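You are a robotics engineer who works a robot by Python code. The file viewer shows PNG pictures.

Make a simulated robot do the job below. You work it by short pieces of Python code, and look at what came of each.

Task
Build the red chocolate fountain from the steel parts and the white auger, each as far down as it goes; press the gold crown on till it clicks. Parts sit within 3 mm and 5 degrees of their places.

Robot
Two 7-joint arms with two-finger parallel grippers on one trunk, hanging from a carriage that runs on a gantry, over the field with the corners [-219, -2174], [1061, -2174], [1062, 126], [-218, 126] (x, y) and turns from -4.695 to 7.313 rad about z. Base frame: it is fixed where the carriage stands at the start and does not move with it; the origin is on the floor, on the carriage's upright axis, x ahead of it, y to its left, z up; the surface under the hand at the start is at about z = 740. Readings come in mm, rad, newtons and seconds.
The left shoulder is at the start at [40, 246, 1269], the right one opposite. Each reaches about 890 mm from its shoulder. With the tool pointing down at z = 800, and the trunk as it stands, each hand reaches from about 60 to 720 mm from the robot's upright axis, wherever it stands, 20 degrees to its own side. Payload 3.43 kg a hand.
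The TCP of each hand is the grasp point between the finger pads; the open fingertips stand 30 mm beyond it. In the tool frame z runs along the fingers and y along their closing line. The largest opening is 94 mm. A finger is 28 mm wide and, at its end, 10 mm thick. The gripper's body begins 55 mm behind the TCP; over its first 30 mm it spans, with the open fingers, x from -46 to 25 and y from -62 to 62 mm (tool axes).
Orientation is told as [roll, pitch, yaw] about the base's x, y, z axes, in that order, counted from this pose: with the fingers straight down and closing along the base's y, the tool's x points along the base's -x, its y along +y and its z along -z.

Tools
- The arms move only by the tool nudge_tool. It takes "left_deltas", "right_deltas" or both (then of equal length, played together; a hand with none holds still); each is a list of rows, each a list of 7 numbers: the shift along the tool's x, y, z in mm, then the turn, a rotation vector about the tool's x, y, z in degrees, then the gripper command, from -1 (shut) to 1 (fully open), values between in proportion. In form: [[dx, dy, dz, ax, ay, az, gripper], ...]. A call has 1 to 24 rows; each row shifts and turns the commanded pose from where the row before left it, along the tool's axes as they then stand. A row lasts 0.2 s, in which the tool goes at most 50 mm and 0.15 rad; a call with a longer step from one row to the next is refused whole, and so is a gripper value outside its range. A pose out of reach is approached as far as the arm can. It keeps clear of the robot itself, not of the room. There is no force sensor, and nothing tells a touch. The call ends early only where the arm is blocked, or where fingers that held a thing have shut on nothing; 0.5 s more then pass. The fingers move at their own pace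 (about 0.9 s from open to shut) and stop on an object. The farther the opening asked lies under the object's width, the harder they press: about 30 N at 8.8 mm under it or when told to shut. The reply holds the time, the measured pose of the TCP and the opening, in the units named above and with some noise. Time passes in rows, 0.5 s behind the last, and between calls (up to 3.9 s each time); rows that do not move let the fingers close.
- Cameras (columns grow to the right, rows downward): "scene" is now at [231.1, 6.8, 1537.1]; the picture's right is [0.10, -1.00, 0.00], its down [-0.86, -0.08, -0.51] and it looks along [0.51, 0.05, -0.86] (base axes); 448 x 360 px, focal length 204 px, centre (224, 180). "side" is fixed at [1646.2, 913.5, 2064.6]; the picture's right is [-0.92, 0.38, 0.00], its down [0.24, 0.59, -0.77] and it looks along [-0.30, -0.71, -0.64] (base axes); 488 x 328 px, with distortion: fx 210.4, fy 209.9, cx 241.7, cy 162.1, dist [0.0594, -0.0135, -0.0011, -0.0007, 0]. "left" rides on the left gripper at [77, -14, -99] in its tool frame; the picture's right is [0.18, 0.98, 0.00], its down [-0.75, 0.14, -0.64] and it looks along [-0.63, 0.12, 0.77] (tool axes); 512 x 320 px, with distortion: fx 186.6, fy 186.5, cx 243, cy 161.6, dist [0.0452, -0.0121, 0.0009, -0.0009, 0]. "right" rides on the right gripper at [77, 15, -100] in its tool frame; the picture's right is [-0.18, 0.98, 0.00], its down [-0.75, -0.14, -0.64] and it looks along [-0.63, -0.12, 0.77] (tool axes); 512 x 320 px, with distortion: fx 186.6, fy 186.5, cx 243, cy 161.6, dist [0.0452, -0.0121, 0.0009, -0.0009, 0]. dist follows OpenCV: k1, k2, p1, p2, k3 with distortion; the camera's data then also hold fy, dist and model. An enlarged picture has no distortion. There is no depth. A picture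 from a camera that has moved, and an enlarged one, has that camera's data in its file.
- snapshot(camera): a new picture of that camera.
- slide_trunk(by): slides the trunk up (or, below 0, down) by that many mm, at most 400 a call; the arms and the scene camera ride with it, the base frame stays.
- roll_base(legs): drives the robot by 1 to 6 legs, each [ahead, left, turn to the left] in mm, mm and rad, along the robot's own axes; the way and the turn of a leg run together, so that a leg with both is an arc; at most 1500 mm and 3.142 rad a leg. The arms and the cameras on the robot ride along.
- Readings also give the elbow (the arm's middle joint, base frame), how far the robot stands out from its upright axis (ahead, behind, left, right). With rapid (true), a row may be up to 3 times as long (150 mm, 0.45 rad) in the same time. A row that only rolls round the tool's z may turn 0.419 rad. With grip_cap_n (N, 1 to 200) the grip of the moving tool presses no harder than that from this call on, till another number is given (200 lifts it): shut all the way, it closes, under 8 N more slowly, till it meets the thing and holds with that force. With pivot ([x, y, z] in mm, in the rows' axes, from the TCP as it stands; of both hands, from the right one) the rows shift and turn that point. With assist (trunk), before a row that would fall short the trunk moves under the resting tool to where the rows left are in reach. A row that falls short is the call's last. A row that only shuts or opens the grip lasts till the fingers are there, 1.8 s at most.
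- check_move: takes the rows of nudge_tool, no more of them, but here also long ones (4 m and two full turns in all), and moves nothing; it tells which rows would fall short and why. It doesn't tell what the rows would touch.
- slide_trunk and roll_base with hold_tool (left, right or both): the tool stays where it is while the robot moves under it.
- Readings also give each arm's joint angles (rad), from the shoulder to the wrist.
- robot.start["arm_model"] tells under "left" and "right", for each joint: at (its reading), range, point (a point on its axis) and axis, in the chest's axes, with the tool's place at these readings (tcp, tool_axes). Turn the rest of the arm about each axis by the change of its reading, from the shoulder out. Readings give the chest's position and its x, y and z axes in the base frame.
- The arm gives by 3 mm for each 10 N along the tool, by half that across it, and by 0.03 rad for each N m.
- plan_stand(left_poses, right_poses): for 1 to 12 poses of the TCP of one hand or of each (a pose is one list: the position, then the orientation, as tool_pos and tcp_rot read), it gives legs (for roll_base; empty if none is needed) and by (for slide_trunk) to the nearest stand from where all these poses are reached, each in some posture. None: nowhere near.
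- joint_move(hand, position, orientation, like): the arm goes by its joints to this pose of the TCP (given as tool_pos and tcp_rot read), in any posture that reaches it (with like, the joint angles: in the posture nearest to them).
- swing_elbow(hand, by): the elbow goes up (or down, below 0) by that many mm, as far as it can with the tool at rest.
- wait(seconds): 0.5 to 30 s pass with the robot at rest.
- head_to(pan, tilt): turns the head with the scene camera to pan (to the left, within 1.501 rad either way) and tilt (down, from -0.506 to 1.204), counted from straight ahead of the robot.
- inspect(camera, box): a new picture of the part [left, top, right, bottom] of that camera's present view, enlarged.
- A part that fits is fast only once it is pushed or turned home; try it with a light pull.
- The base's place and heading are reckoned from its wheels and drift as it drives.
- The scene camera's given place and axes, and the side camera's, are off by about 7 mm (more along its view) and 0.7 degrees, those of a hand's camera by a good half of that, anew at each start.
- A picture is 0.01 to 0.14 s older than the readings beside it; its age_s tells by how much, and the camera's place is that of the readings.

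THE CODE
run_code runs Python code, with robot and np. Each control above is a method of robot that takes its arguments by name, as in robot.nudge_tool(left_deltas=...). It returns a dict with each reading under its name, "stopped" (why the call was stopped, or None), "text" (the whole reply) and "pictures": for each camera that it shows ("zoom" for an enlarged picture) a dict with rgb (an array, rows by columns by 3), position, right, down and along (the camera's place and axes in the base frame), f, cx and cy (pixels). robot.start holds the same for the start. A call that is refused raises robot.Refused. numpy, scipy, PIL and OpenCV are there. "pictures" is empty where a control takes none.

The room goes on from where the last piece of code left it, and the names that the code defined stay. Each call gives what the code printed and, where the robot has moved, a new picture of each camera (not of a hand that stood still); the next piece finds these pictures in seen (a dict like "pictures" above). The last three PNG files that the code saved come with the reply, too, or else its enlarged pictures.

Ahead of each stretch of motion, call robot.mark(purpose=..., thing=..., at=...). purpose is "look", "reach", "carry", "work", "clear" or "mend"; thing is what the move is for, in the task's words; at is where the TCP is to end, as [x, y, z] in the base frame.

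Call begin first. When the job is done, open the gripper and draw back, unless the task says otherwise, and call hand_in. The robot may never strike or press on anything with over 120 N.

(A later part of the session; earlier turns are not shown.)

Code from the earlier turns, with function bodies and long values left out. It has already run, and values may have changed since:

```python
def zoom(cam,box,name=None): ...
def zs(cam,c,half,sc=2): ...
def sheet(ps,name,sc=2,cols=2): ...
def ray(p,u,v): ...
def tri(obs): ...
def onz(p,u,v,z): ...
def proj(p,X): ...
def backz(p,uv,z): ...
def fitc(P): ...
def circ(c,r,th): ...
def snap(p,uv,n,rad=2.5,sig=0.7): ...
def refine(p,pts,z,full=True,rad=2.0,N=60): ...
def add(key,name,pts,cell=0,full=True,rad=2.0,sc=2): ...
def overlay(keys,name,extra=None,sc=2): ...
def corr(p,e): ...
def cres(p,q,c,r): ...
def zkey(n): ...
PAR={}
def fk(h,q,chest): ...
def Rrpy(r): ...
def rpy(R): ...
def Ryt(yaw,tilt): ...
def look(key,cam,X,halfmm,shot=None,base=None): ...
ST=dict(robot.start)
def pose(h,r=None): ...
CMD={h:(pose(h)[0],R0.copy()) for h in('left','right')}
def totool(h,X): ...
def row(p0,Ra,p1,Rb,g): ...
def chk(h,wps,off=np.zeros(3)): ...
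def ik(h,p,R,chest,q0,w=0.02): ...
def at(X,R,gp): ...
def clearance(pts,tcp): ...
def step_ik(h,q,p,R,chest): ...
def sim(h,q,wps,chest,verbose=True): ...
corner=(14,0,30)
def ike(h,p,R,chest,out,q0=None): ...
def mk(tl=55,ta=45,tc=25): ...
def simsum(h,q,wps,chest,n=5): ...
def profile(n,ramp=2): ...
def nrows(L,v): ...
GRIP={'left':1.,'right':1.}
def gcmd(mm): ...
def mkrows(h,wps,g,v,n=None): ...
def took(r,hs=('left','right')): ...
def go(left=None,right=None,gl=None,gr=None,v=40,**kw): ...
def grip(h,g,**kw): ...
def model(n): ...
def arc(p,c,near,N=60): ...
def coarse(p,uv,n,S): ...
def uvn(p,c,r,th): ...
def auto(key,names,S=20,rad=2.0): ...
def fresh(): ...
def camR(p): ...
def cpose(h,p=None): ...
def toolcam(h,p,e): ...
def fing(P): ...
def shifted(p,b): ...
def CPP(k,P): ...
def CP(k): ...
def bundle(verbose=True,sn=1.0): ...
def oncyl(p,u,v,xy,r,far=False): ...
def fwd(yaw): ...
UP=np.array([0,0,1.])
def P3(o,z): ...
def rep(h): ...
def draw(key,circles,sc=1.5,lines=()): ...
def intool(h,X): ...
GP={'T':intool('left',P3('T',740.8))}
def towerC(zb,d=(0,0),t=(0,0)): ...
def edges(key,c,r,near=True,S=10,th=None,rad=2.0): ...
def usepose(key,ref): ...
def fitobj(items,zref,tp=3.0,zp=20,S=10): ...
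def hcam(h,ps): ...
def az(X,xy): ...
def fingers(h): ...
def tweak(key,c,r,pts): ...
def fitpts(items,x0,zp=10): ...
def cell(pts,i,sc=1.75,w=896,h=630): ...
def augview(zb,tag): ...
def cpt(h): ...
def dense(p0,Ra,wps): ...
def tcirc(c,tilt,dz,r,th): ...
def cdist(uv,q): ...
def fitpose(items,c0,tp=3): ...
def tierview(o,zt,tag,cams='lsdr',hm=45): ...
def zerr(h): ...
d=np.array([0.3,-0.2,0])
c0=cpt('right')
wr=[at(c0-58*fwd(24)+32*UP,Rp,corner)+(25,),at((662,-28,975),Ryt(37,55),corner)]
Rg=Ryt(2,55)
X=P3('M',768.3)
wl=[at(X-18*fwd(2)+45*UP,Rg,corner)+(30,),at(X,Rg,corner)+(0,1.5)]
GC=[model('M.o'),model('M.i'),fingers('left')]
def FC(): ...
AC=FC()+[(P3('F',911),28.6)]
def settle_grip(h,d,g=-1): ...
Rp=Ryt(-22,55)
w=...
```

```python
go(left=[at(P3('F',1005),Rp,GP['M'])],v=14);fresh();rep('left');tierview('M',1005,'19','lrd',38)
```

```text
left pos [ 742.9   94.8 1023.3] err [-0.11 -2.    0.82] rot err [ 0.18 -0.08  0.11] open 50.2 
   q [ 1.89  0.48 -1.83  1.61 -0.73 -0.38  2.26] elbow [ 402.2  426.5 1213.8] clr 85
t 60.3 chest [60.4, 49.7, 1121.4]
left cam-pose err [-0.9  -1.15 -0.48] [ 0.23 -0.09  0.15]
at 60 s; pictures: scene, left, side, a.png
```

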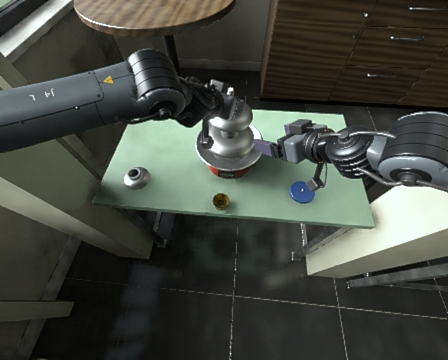

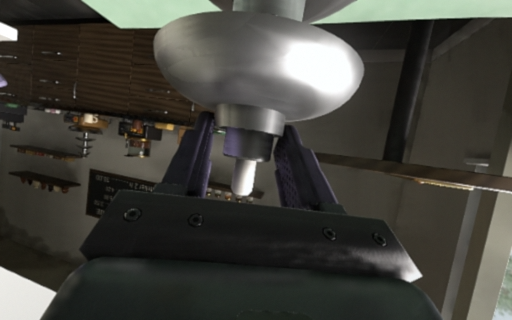

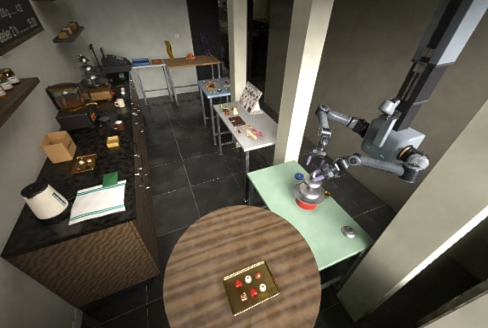

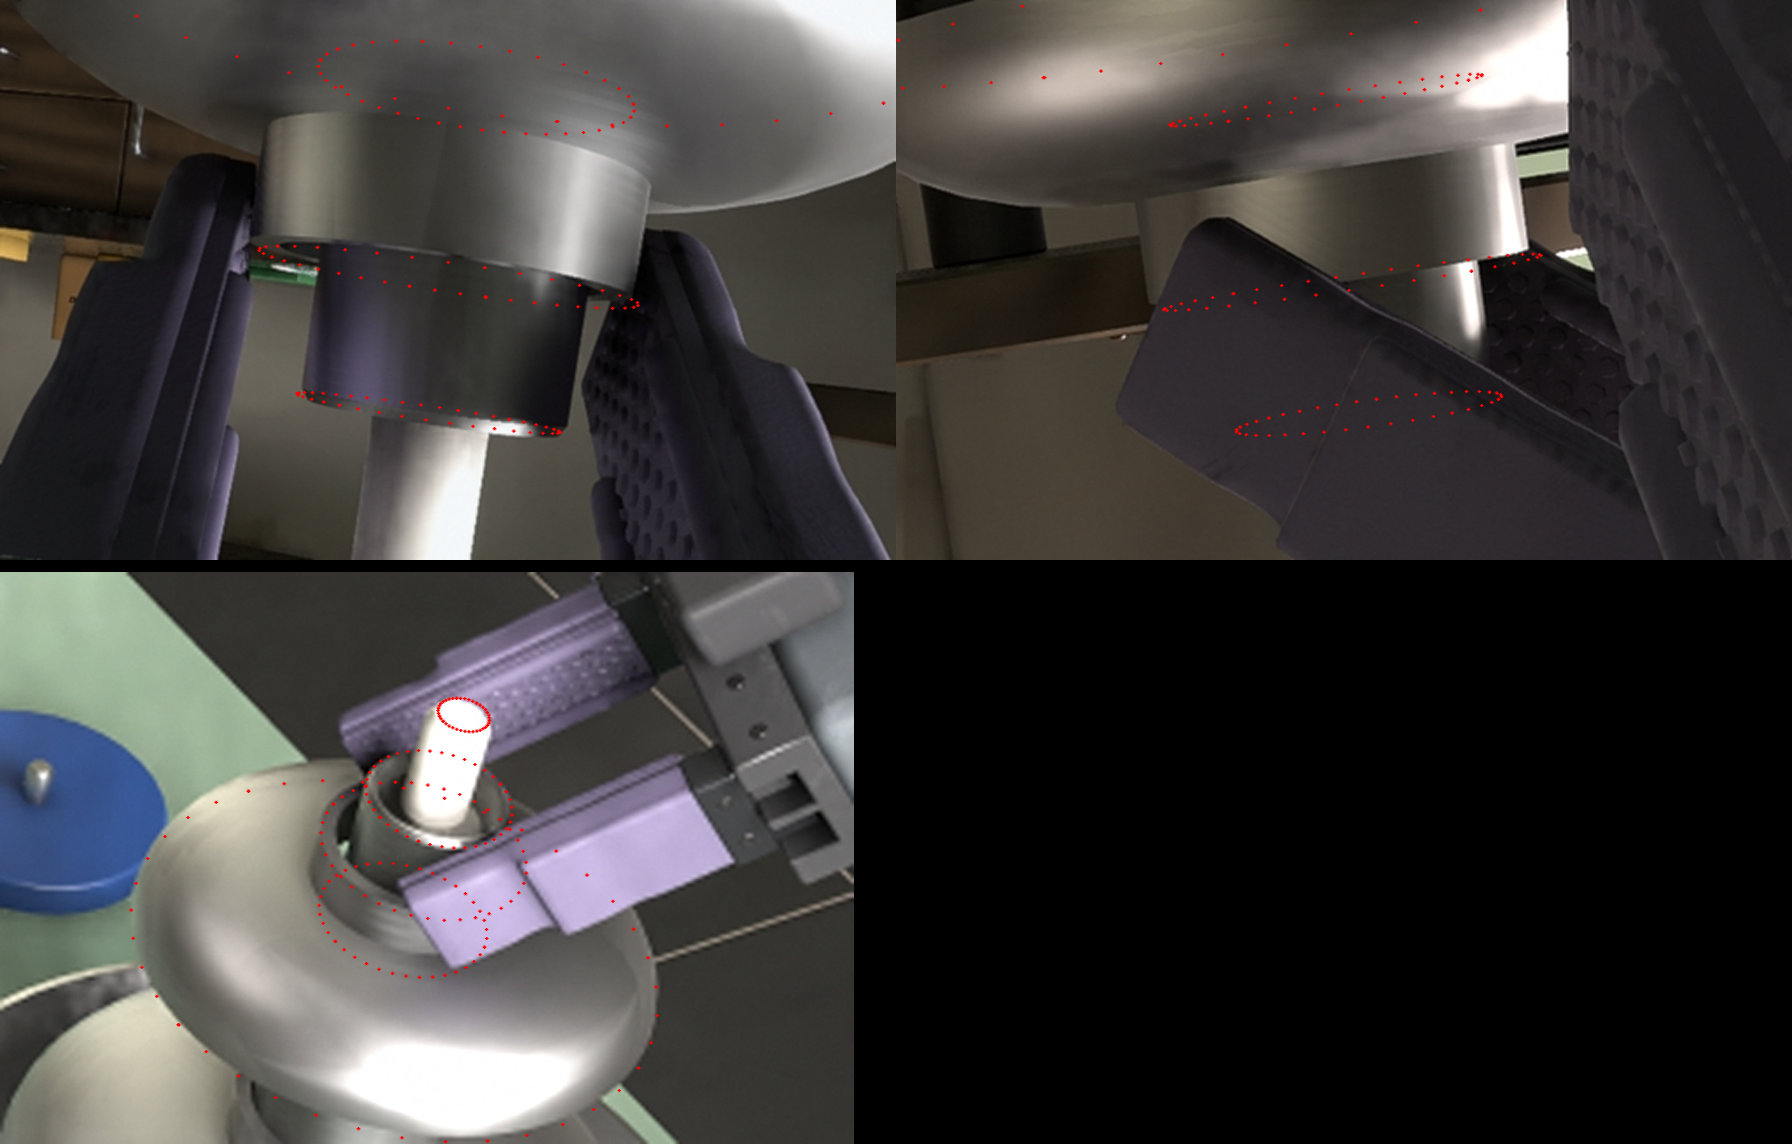

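```python
d=np.array([0.0,0.95,0])
go(left=[at(P3('F',1001)+d,Rp,GP['M'])+(2,),at(P3('F',989.5)+d,Rp,GP['M'])],v=6)
if zerr('left')<2.5:
    go(left=[at(P3('F',953.5)+d,Rp,GP['M'])],v=9)
fresh();rep('left');tierview('M',955.5,'20','rd',45)
```

```text
left pos [ 742.2   97.8 1006.8] err [-0.81  0.05 -0.18] rot err [ 0.17 -0.2   0.27] open 50.2 
   q [ 1.86  0.49 -1.84  1.62 -0.7  -0.4   2.24] elbow [ 401.8  428.3 1203.2] clr 81
t 61.3 chest [60.5, 49.6, 1121.4]
left pos [743.8  98.4 973.9] err [0.79 0.65 2.92] rot err [ 0.01 -0.07  0.1 ] open 50.2 
   q [ 1.82  0.49 -1.88  1.62 -0.63 -0.44  2.22] elbow [ 404.2  430.8 1188.7] clr 80
t 63.0 chest [59.3, 50.0, 1120.8]
left cam-pose err [-0.24 -0.22  1.87] [ 0.15 -0.19  0.08]
at 63 s; pictures: scene, left, side, a.png
```

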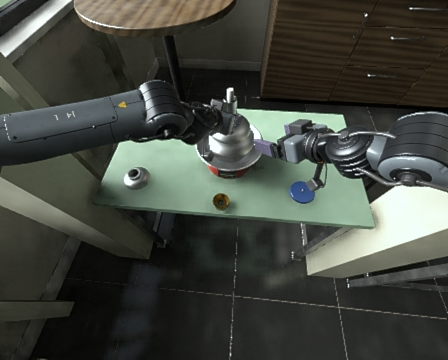

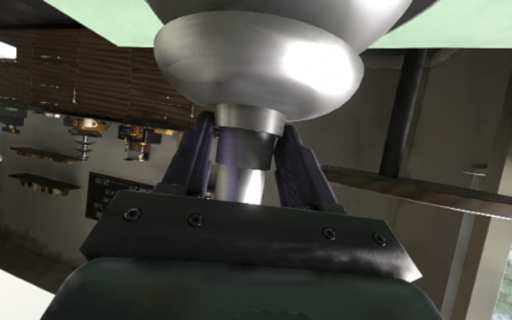

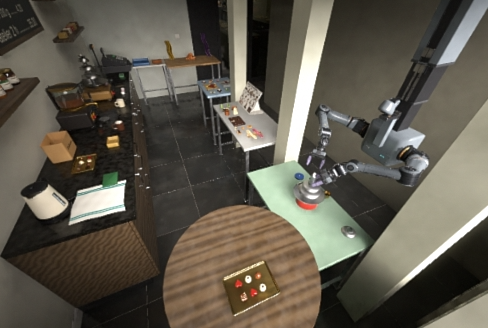

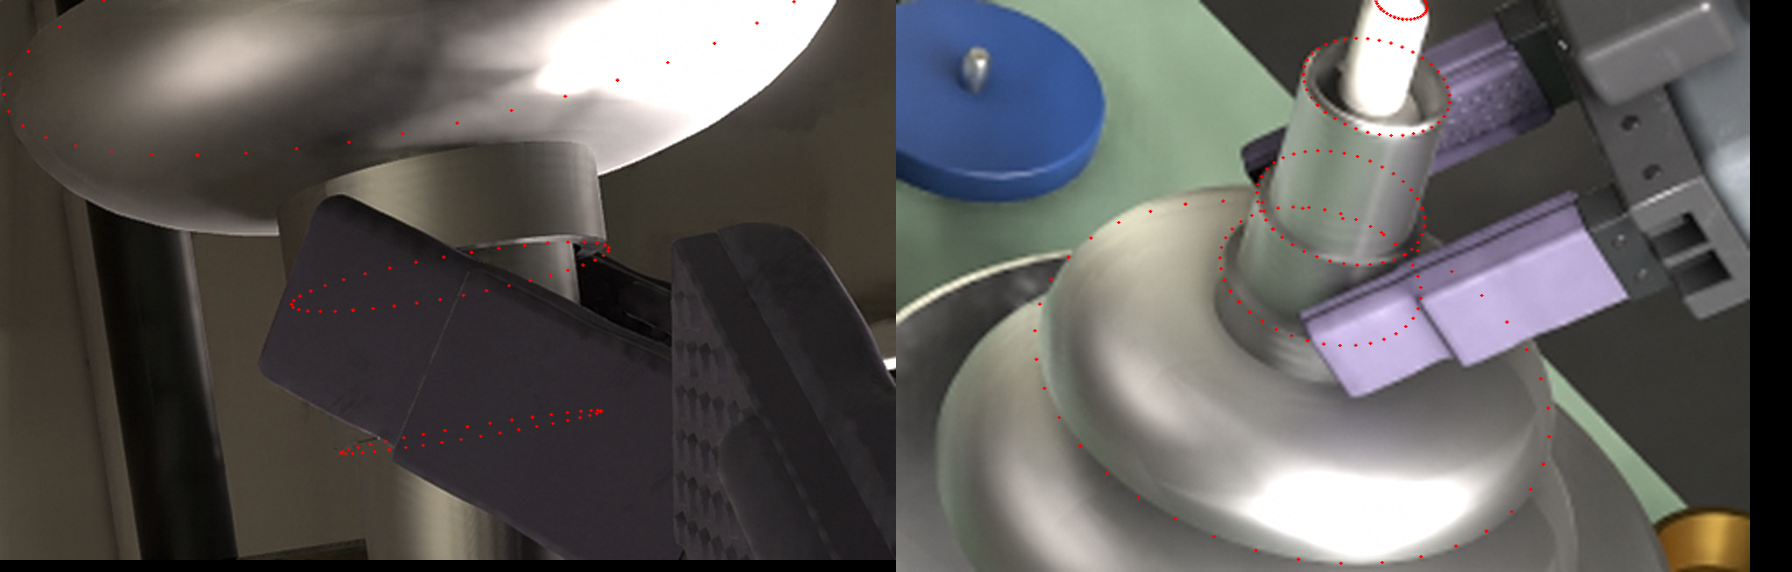

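```python
c0=cpt('left');Rg=Ryt(12,55);X=P3('S',763.6)+[1,0,0]
w=[at(c0-64*fwd(-22)+28*UP,Rp,corner)+(25,),at((655,300,925),Ryt(-4,55),corner)+(60,),at(X-8*fwd(12)+45*UP,Rg,corner)+(30,),at(X,Rg,corner)+(0,1.5)]
sim('left',np.array(ST['left_joint angles']),[a[:2] for a in w],np.array(ST['chest position']))
robot.mark(purpose='clear',thing='middle steel tier',at=w[0][0].tolist())
grip('left',gcmd(74))
robot.mark(purpose='reach',thing='small steel tier',at=w[-1][0].tolist())
go(left=w);fresh();rep('left')
look('l21','left',P3('S',770),40,'21');look('d21','side',P3('S',770),50,'21');look('s21','scene',P3('F',1000),60,'21');look('r21','right',P3('F',1000),62,'21');look('d21b','side',P3('F',1000),60,'21')
GC=[model('S.o'),model('S.i'),fingers('left')];AC=FC()+[(P3('F',955.5),25.4)]
xT=fitobj([('s21',AC[1],1),('s21',AC[0],0),('d21b',AC[0],0),('d21b',AC[1],1)],1000,S=3,tp=0.1)
fitobj([('s21',AC[3],1),('d21b',AC[3],1)],955,S=3)
sheet([draw('l21',GC),draw('d21',GC),draw('s21',AC),draw('r21',AC)],'a.png',1)
```

```text
[684. 122. 999.] [ 1.9   0.63 -1.86  1.88 -0.74 -0.49  2.32] err 0 clr 62 jm 0.64 [ 379.  470. 1206.]
[638. 301. 954.] [ 1.9   1.04 -1.97  2.12 -0.77 -0.68  2.35] err 0 clr 58 jm 0.39 [ 288.  574. 1173.]
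[628. 416. 837.] [ 1.7   1.18 -2.15  2.02 -0.38 -0.87  2.16] err 0 clr 75 jm 0.39 [ 253.  600. 1124.]
[636. 418. 792.] [ 1.62  1.12 -2.21  1.92 -0.19 -0.86  2.09] err 0 clr 68 jm 0.36 [ 271.  590. 1111.]
left pos [742.9  96.  971.4] err [-0.11 -1.75  0.42] rot err [-0.05 -0.04  0.01] open 74.2 
   q [ 1.81  0.49 -1.89  1.62 -0.63 -0.44  2.21] elbow [ 406.4  429.6 1185.3] clr 80
t 64.0 chest [59.2, 49.8, 1120.7]
left pos [636.  416.8 793.7] err [-0.01 -0.89  1.42] rot err [-0.03  0.16 -0.31] open 74.2 
   q [ 1.58  1.13 -2.16  1.93 -0.19 -0.86  2.06] elbow [ 265.9  592.3 1106.1] clr 69
t 67.4 chest [59.2, 49.8, 1120.7]
left cam-pose err [-0.01 -1.11 -0.89] [ 0.06  0.19 -0.32]
offset [0.09 0.15 0.21] lean deg [-0.01  0.01] [('s21', 33, 0.4), ('s21', 59, 0.4), ('d21b', 59, 0.4), ('d21b', 25, 0.6)]
offset [-0.77  0.27  0.3 ] lean deg [-0. -0.] [('s21', 31, 0.3), ('d21b', 27, 0.3)]
at 67 s; pictures: scene, left, side, a.png
```

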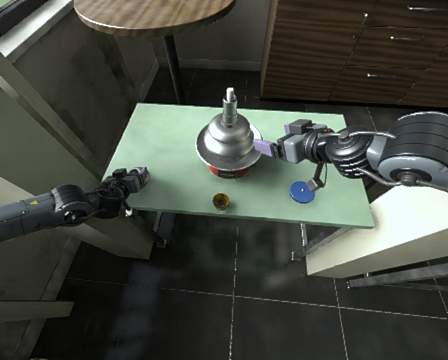

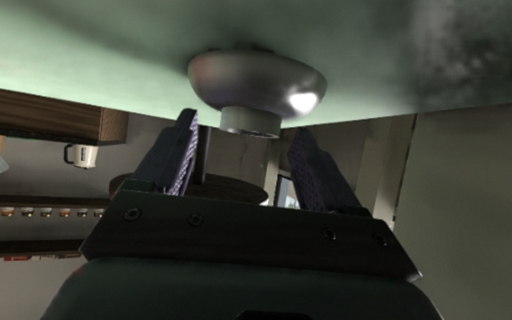

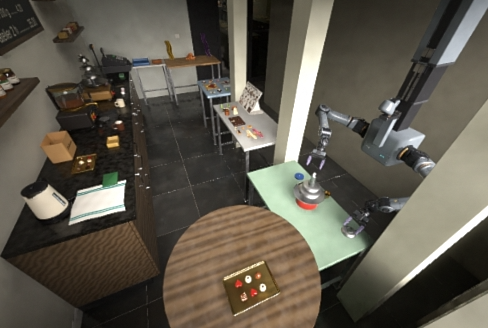

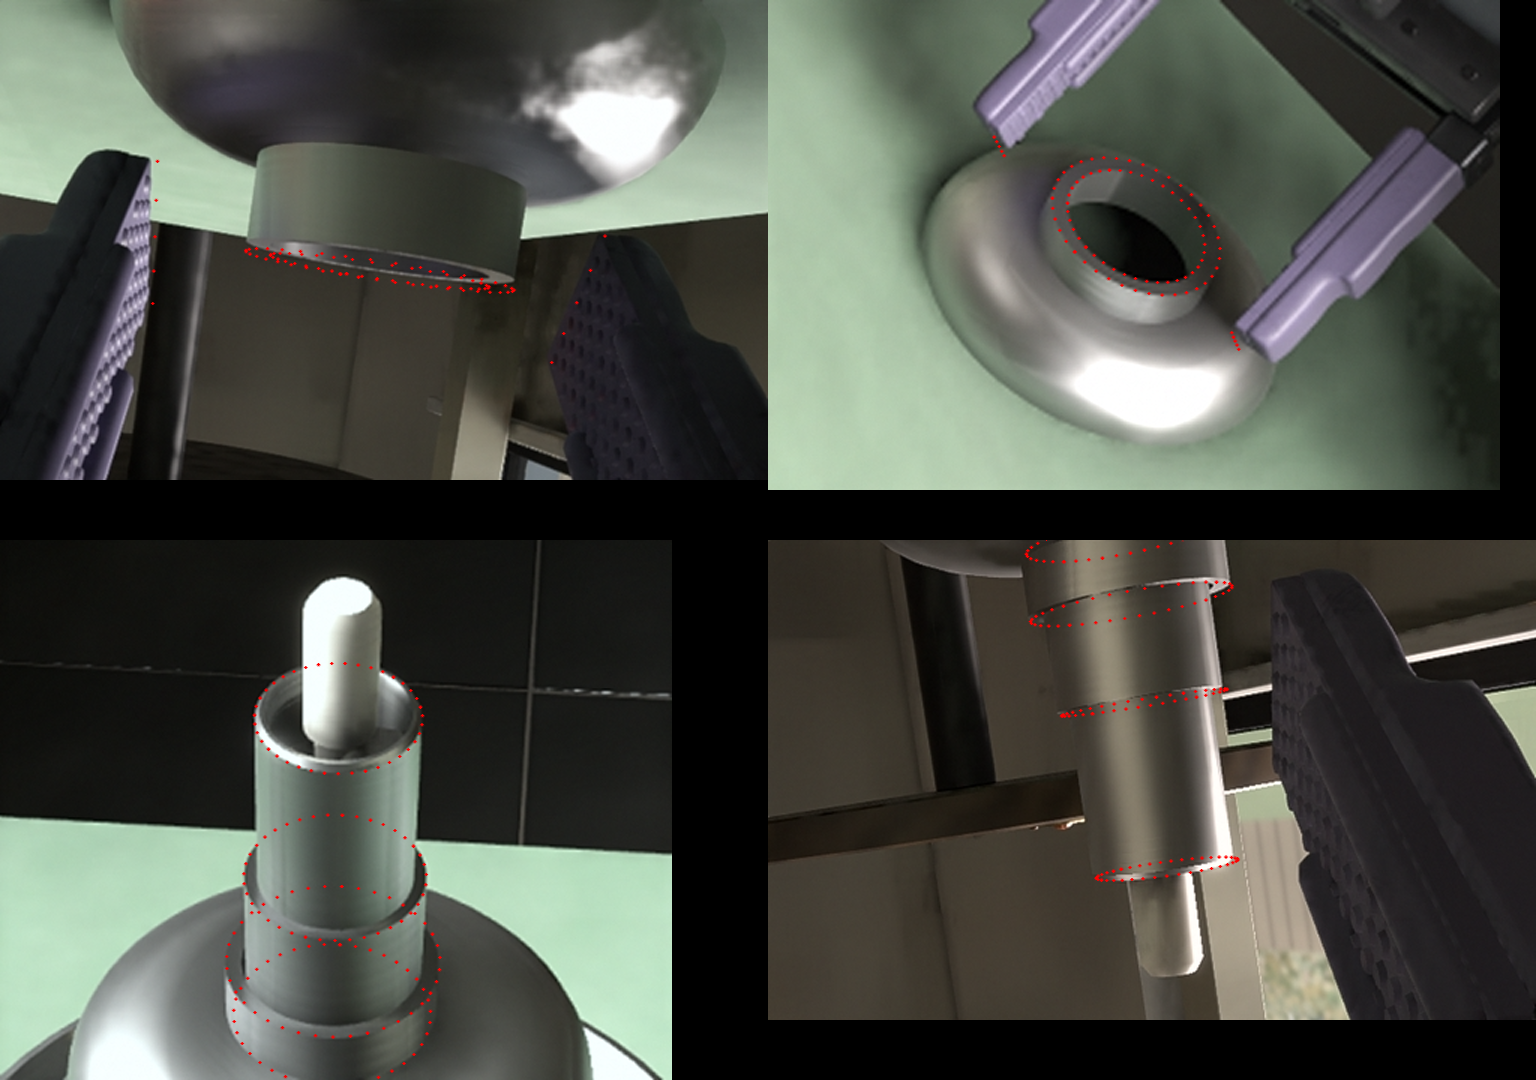

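```python
GP['S']=intool('left',P3('S',775.7)+[1.2,0,-0.8]);GP['S'][1]=0
grip('left',-1)
assert 38<ST['left_opening']<47
d=np.array([0.0,0.9,0])
w=[at(P3('S',880),Rg,GP['S'])+(50,),at((722,205,1104),Ryt(-12,55),GP['S'])+(55,),at(P3('F',1104)+d,Rp,GP['S'])+(18,),at(P3('F',1046)+d,Rp,GP['S'])+(0,2.4)]
print(np.array([np.r_[np.linalg.norm((p+R@GP['S'])[:2]-PAR['xy.F']),(p+R@GP['S'])[2]-35] for p,R in mkrows('left',w,None,36)[1]]).T.round())
robot.mark(purpose='carry',thing='small steel tier',at=at(P3('F',997),Rp,GP['S'])[0].tolist())
go(left=w,v=36);fresh();rep('left')
for c,n in zip('lrds',('left','right','side','scene')): look(c+'22',n,P3('F',1020),48,'22')
AC=FC()[:2]+[(P3('F',1051.8),6.2),(P3('F',1046),22.4),(P3('F',1011),47.9)]
sheet([draw(c+'22',AC,1.75) for c in 'lrds'],'a.png',1)
```

```text
left pos [636.  416.7 793.8] err [-0.01 -0.99  1.52] rot err [ 0.03  0.18 -0.22] open 42.3 
   q [ 1.58  1.13 -2.16  1.93 -0.19 -0.86  2.06] elbow [ 265.9  592.3 1106.1] clr 69
t 68.9 chest [59.2, 49.8, 1120.7]
[[ 347.  347.  346.  338.  320.  295.  270.  245.  220.  195.  170.  145.  114.   80.   45.   11.    1.    1.    1.    1.    1.]
 [ 751.  774.  809.  842.  872.  896.  921.  946.  970.  995. 1019. 1043. 1061. 1069. 1069. 1068. 1054. 1040. 1025. 1016. 1011.]]
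left pos [ 742.3   97.7 1064.1] err [-0.07 -0.26  0.72] rot err [-0.02  0.13  0.02] open 42.3 
   q [ 1.91  0.49 -1.73  1.59 -0.84 -0.34  2.24] elbow [ 397.8  428.7 1219.3] clr 84
t 73.6 chest [59.9, 49.7, 1121.3]
left cam-pose err [ 0.02  0.05 -0.68] [ 0.07  0.14 -0.12]
at 74 s; pictures: scene, left, side, a.png
```

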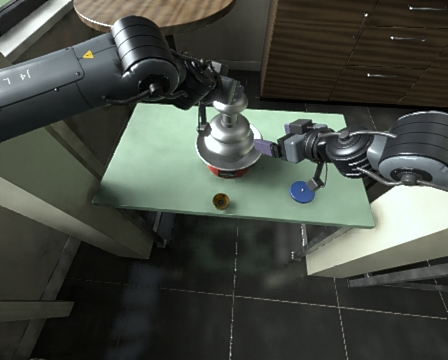

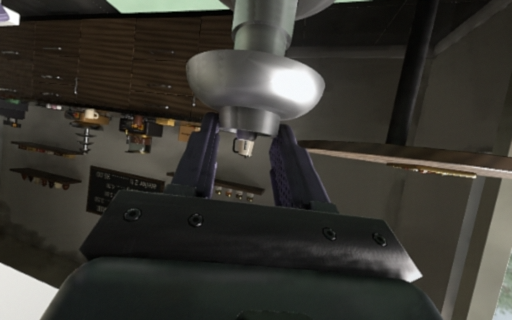

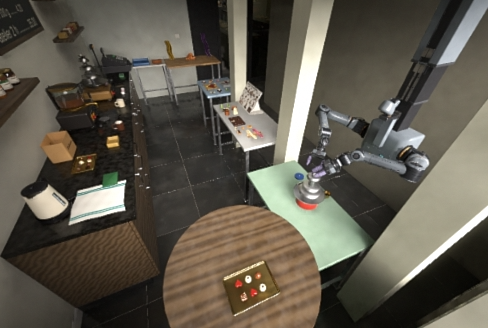

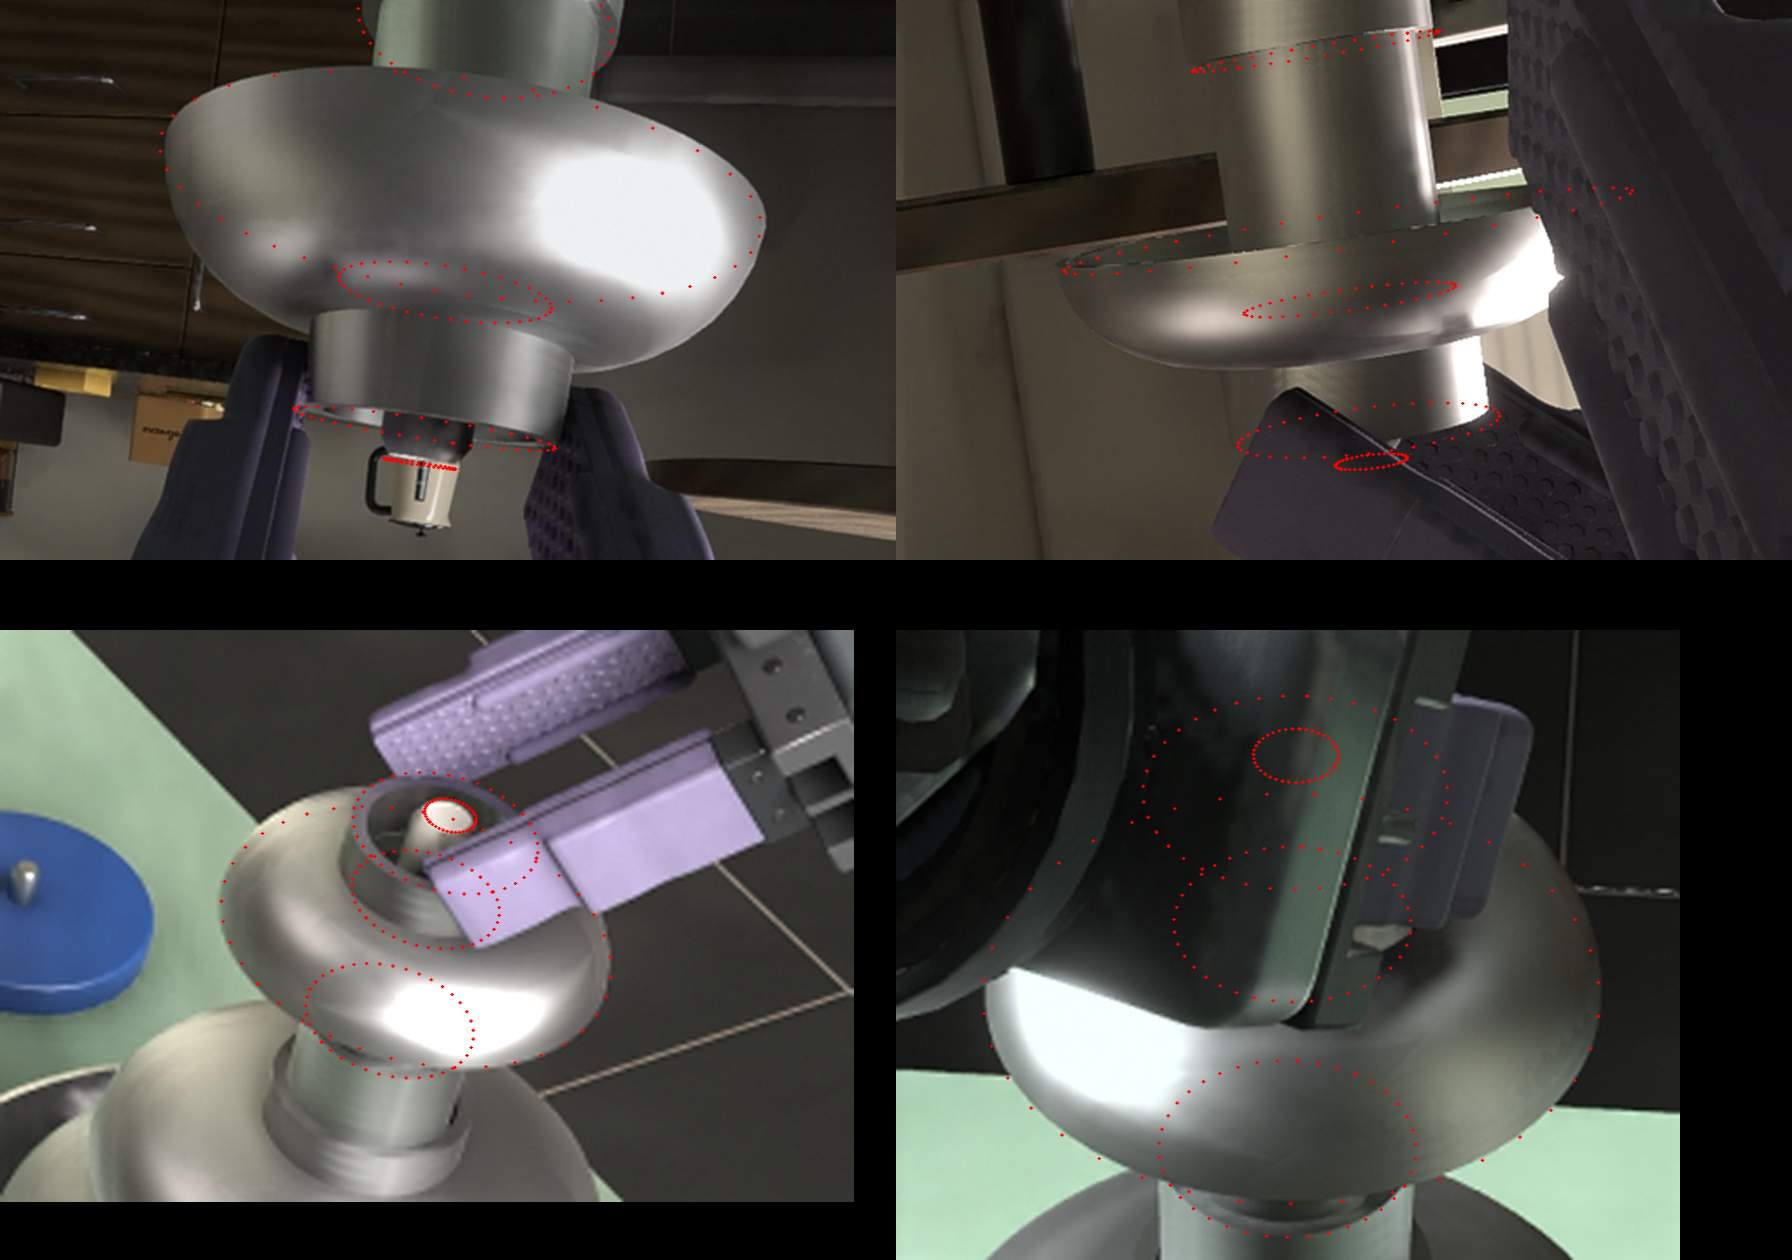

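```python
d=np.array([-0.5,1.0,0])
go(left=[at(P3('F',1031.5)+d,Rp,GP['S'])],v=6)
if zerr('left')<2.8:
    go(left=[at(P3('F',996)+d,Rp,GP['S'])],v=9)
fresh();rep('left');tierview('S',997.5,'23','rd',45)
```

```text
left pos [ 742.8   98.4 1048.5] err [ 0.93  0.34 -0.38] rot err [0.   0.18 0.02] open 42.3 
   q [ 1.88  0.5  -1.74  1.6  -0.81 -0.36  2.23] elbow [ 397.2  433.8 1213.7] clr 82
t 74.6 chest [59.9, 49.5, 1121.3]
left pos [ 741.6   98.1 1015.1] err [-0.27  0.04  1.72] rot err [-0.02  0.13 -0.1 ] open 42.3 
   q [ 1.82  0.51 -1.76  1.61 -0.76 -0.41  2.2 ] elbow [ 404.1  433.8 1195.7] clr 78
t 76.1 chest [60.0, 49.6, 1121.3]
left cam-pose err [-0.27 -0.25  0.32] [ 0.03  0.01 -0.07]
at 76 s; pictures: scene, left, side, a.png
```

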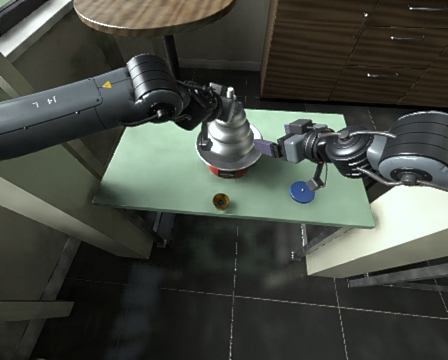

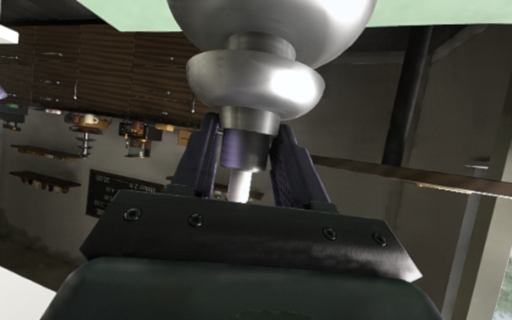

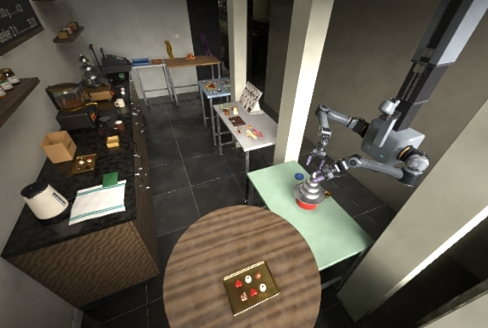

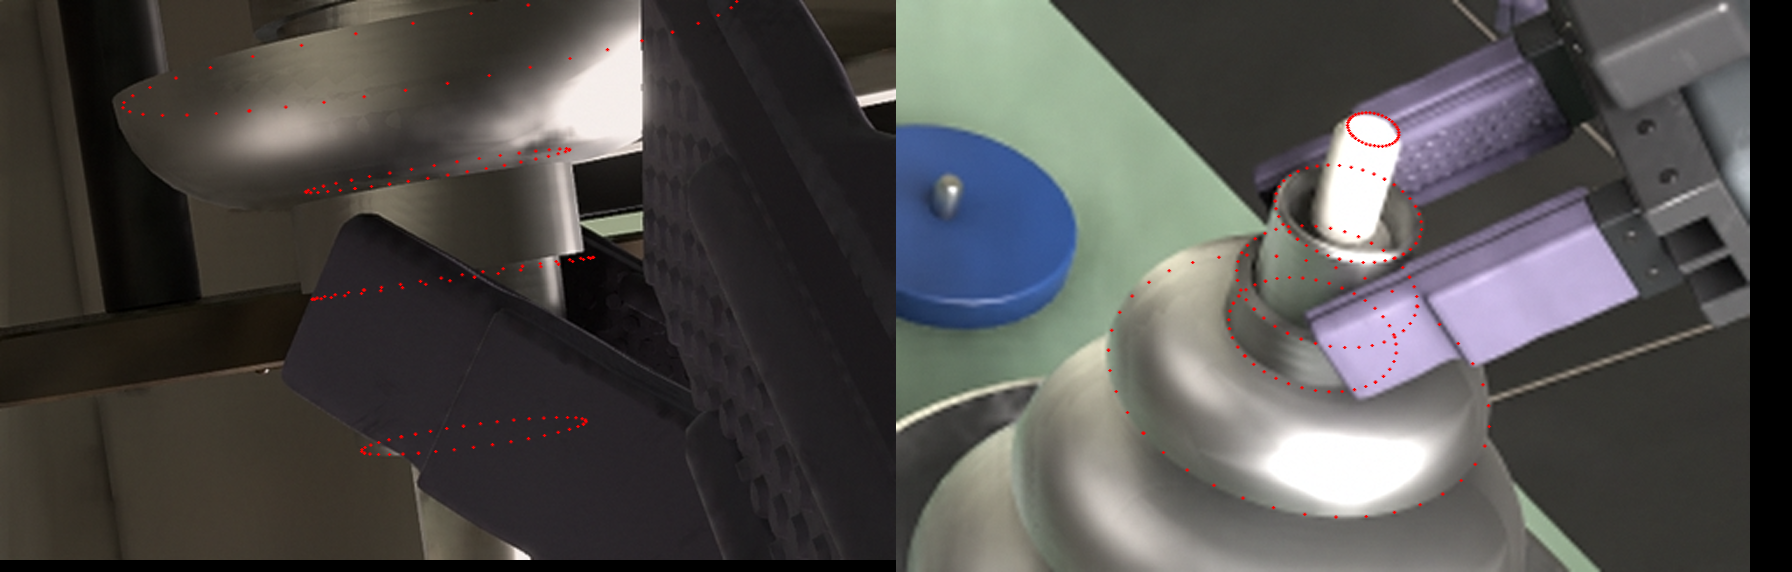

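```python
p=CP('s_crown');print('floor z',oncyl(p,(1357-896)/2,(1090-720)/2,PAR['xy.C'],0)[2],oncyl(CP('l_crown'),(1564-1024)/2,(953-640)/2,PAR['xy.C'],0)[2])
print('hole',fitc(backz(p,(np.array([(1299,1090),(1357,1037),(1415,1090),(1357,1143)])-[896,720])/2,761)))
print('hole lower edge',oncyl(p,(1357-896)/2,(1045-720)/2,PAR['xy.C'],10.8,True)[2])
c0=cpt('left')
wl=[at(c0-62*fwd(-22)+6*UP,Rp,corner)+(25,),at((688,222,982),Ryt(-42,55),corner)]
Rg=Ryt(32,30);gpC=np.array([0,0,17.]);X=P3('C',773.3)
wr=[at(X-12*fwd(32)+70*UP,Rg,gpC)+(40,),at(X,Rg,gpC)+(0,1.5)]
sim('left',np.array(ST['left_joint angles']),[a[:2] for a in wl],np.array(ST['chest position']))
sim('right',np.array(ST['right_joint angles']),[a[:2] for a in wr]+[at(P3('C',1000),Rg,gpC),at(P3('F',1100),Ryt(24,30),gpC),at(P3('F',1035),Ryt(24,30),gpC)],np.array(ST['chest position']))
robot.mark(purpose='clear',thing='small steel tier',at=wl[-1][0].tolist())
grip('left',1)
go(left=wl)
robot.mark(purpose='reach',thing='gold crown',at=wr[-1][0].tolist())
go(right=wr,gr=gcmd(78));fresh();rep('right')
look('r24','right',P3('C',765),42,'24');look('d24','side',P3('C',770),50,'24');look('l24','left',P3('F',1020),50,'24');look('d24b','side',P3('F',1000),60,'24')
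GC=[model('C.o'),model('C.bot'),fingers('right')];AC=FC()[:1]+[(P3('F',997.5),22.4),(P3('F',1051.8),6.2)]
sheet([draw('r24',GC),draw('d24',GC),draw('l24',AC),draw('d24b',AC)],'a.png',1)
```

```text
floor z 757.1698582036782 756.9248813540449
hole (np.float64(572.7946536062932), np.float64(101.91599410470803), np.float64(10.600802812668707))
hole lower edge 753.4642578829618
[ 684.  121. 1019.] [ 1.86  0.64 -1.74  1.87 -0.83 -0.48  2.3 ] err 0 clr 59 jm 0.63 [ 380.  473. 1199.]
[ 676.  233. 1011.] [ 1.83  1.02 -1.78  1.86 -0.59 -0.    1.74] err 0 clr 56 jm 0.61 [ 299.  568. 1168.]
[557.  91. 858.] [ 1.83  0.22 -1.96  1.85 -0.92 -0.3   2.6 ] err 0 clr 42 jm 0.40 [ 428. -243. 1198.]
[567.  98. 788.] [ 1.71  0.17 -2.05  1.74 -0.8  -0.38  2.51] err 0 clr 114 jm 0.41 [ 437. -227. 1152.]
[ 567.   98. 1015.] [ 2.08  0.25 -1.77  1.81 -1.11  0.01  2.63] err 0 clr 116 jm 0.36 [ 396. -250. 1280.]
[ 750.   87. 1115.] [ 2.11 -0.11 -1.98  0.77 -1.14  0.45  2.18] err 0 clr 122 jm 0.29 [ 392. -131. 1283.]
[ 750.   87. 1050.] [ 2.02 -0.03 -1.94  0.93 -1.07  0.3   2.25] err 0 clr 203 jm 0.30 [ 409. -156. 1258.]
left pos [ 742.7   97.3 1013.1] err [ 0.83 -0.76 -0.28] rot err [0.15 0.12 0.08] open 93.7 
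   q [ 1.83  0.5  -1.78  1.61 -0.75 -0.41  2.22] elbow [ 403.   432.  1197.1] clr 79
t 77.3 chest [60.0, 49.7, 1121.8]
left pos [ 675.3  233.4 1010.4] err [-0.41  0.33 -0.28] rot err [ 0.15  0.17 -0.11] open 93.7 
   q [ 1.84  1.02 -1.79  1.86 -0.59  0.    1.74] elbow [ 299.7  569.2 1168.8] clr 61
t 79.1 chest [59.9, 50.0, 1121.1]
right pos [568.2  98.7 789.7] err [0.99 0.86 1.68] rot err [ 0.14  0.06 -0.17] open 78.5 
   q [ 1.71  0.17 -2.05  1.73 -0.8  -0.37  2.51] elbow [ 438.4 -227.3 1152.1] clr 129
t 81.3 chest [60.2, 50.0, 1121.9]
right cam-pose err [1.51 1.88 1.25] [ 0.24 -0.14 -0.08]
at 81 s; pictures: scene, right, left, side, a.png
```

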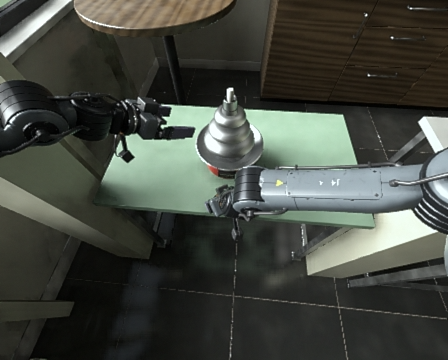

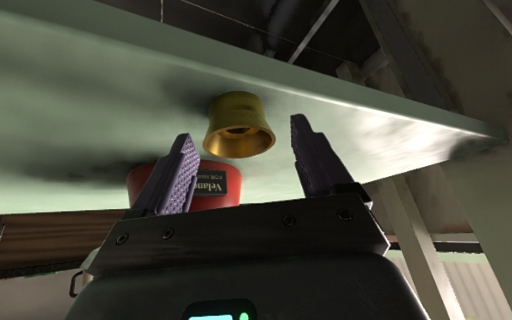

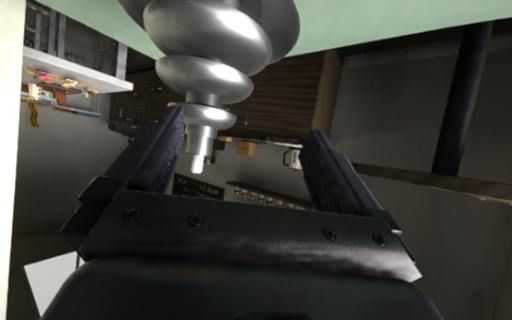

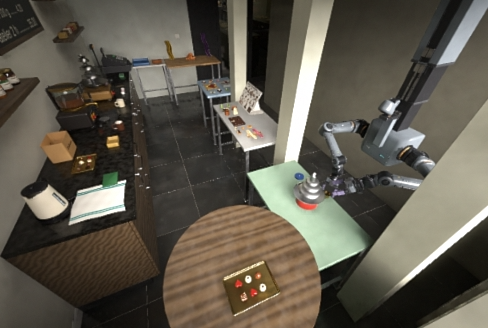

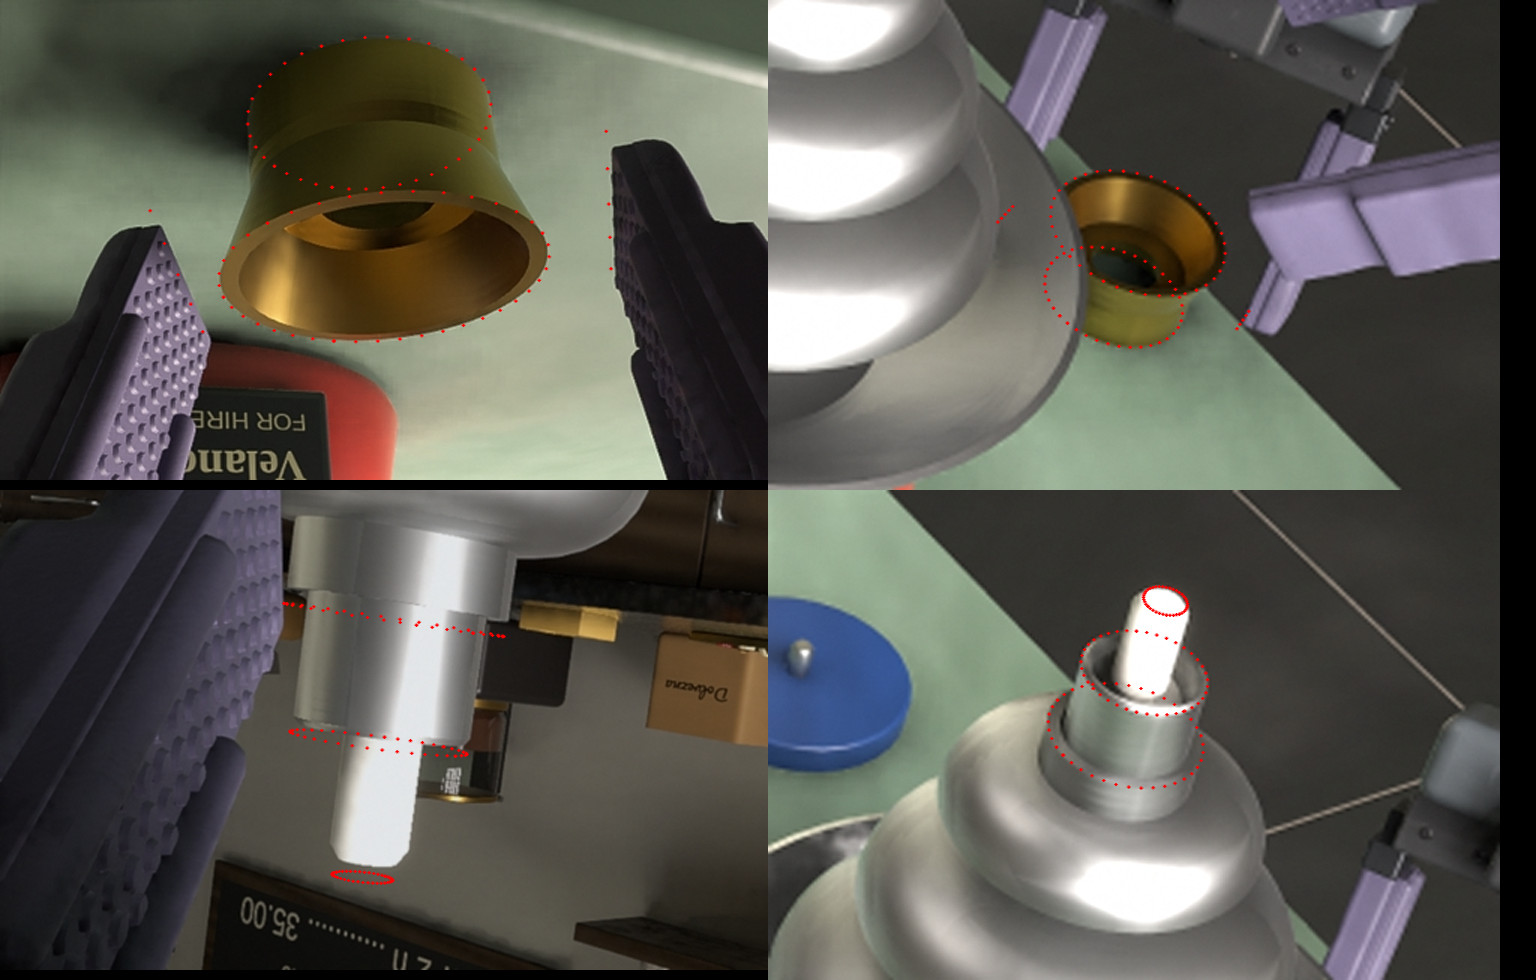

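```python
for v in(101,120): print(oncyl(CP('r24'),385/1.5,v/1.5,PAR['xy.C'],22.4)[2])
GP['C']=intool('right',P3('C',773.1)-[1.0,1.2,1.6]);GP['C'][1]=0
grip('right',-1)
assert 50<ST['right_opening']<58
Rp=Ryt(24,30);d=np.array([-1.5,0.7,0])
w=[at(P3('C',910),Rg,GP['C'])+(50,),at((668,96,1102),Ryt(27,30),GP['C'])+(50,),at(P3('F',1102)+d,Rp,GP['C'])+(14,1.3),at(P3('F',1076)+d,Rp,GP['C'])+(0,3)]
print(np.array([np.r_[np.linalg.norm((p+R@GP['C'])[:2]-PAR['xy.F']),(p+R@GP['C'])[2]-32.3] for p,R in mkrows('right',w,None,36)[1]]).T.round())
robot.mark(purpose='carry',thing='gold crown',at=at(P3('F',1043),Rp,GP['C'])[0].tolist())
go(right=w,v=36);fresh();rep('right')
def crownview(zt,tag,cams='lrds'):
    nm={'l':'left','s':'scene','d':'side','r':'right'}
    for c in cams: look(c+tag,nm[c],P3('F',(zt+1010)/2),45,tag)
    AC=FC()[:1]+[(P3('F',1051.8),6.2),(P3('F',zt),28.05),(P3('F',zt-32.3),22.4),(P3('F',997.5),22.4)]
    sheet([draw(c+tag,AC,1.75) for c in cams],'a.png',1)
crownview(1076,'25')
```

```text
753.3145465214612
756.8424175331027
right pos [568.2  98.4 789.7] err [0.99 0.56 1.68] rot err [ 0.1   0.03 -0.2 ] open 53.0 
   q [ 1.71  0.17 -2.05  1.73 -0.8  -0.37  2.51] elbow [ 438.4 -227.3 1152.1] clr 129
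t 82.6 chest [60.2, 49.9, 1121.9]
[[ 185.  185.  184.  184.  178.  167.  152.  136.  121.  105.   83.   56.   29.    6.    2.    2.    2.]
 [ 751.  774.  809.  844.  879.  912.  944.  975. 1007. 1037. 1059. 1069. 1070. 1067. 1055. 1048. 1044.]]
right pos [ 751.3   88.1 1092.2] err [ 1.32 -0.54 -0.32] rot err [ 0.08  0.32 -0.11] open 53.0 
   q [ 2.07 -0.09 -1.94  0.79 -1.13  0.39  2.18] elbow [ 399.  -136.4 1270.6] clr 226
t 86.4 chest [59.5, 50.9, 1121.4]
right cam-pose err [ 2.67 -1.03 -0.77] [ 0.1   0.17 -0.21]
at 86 s; pictures: scene, right, side, a.png
```

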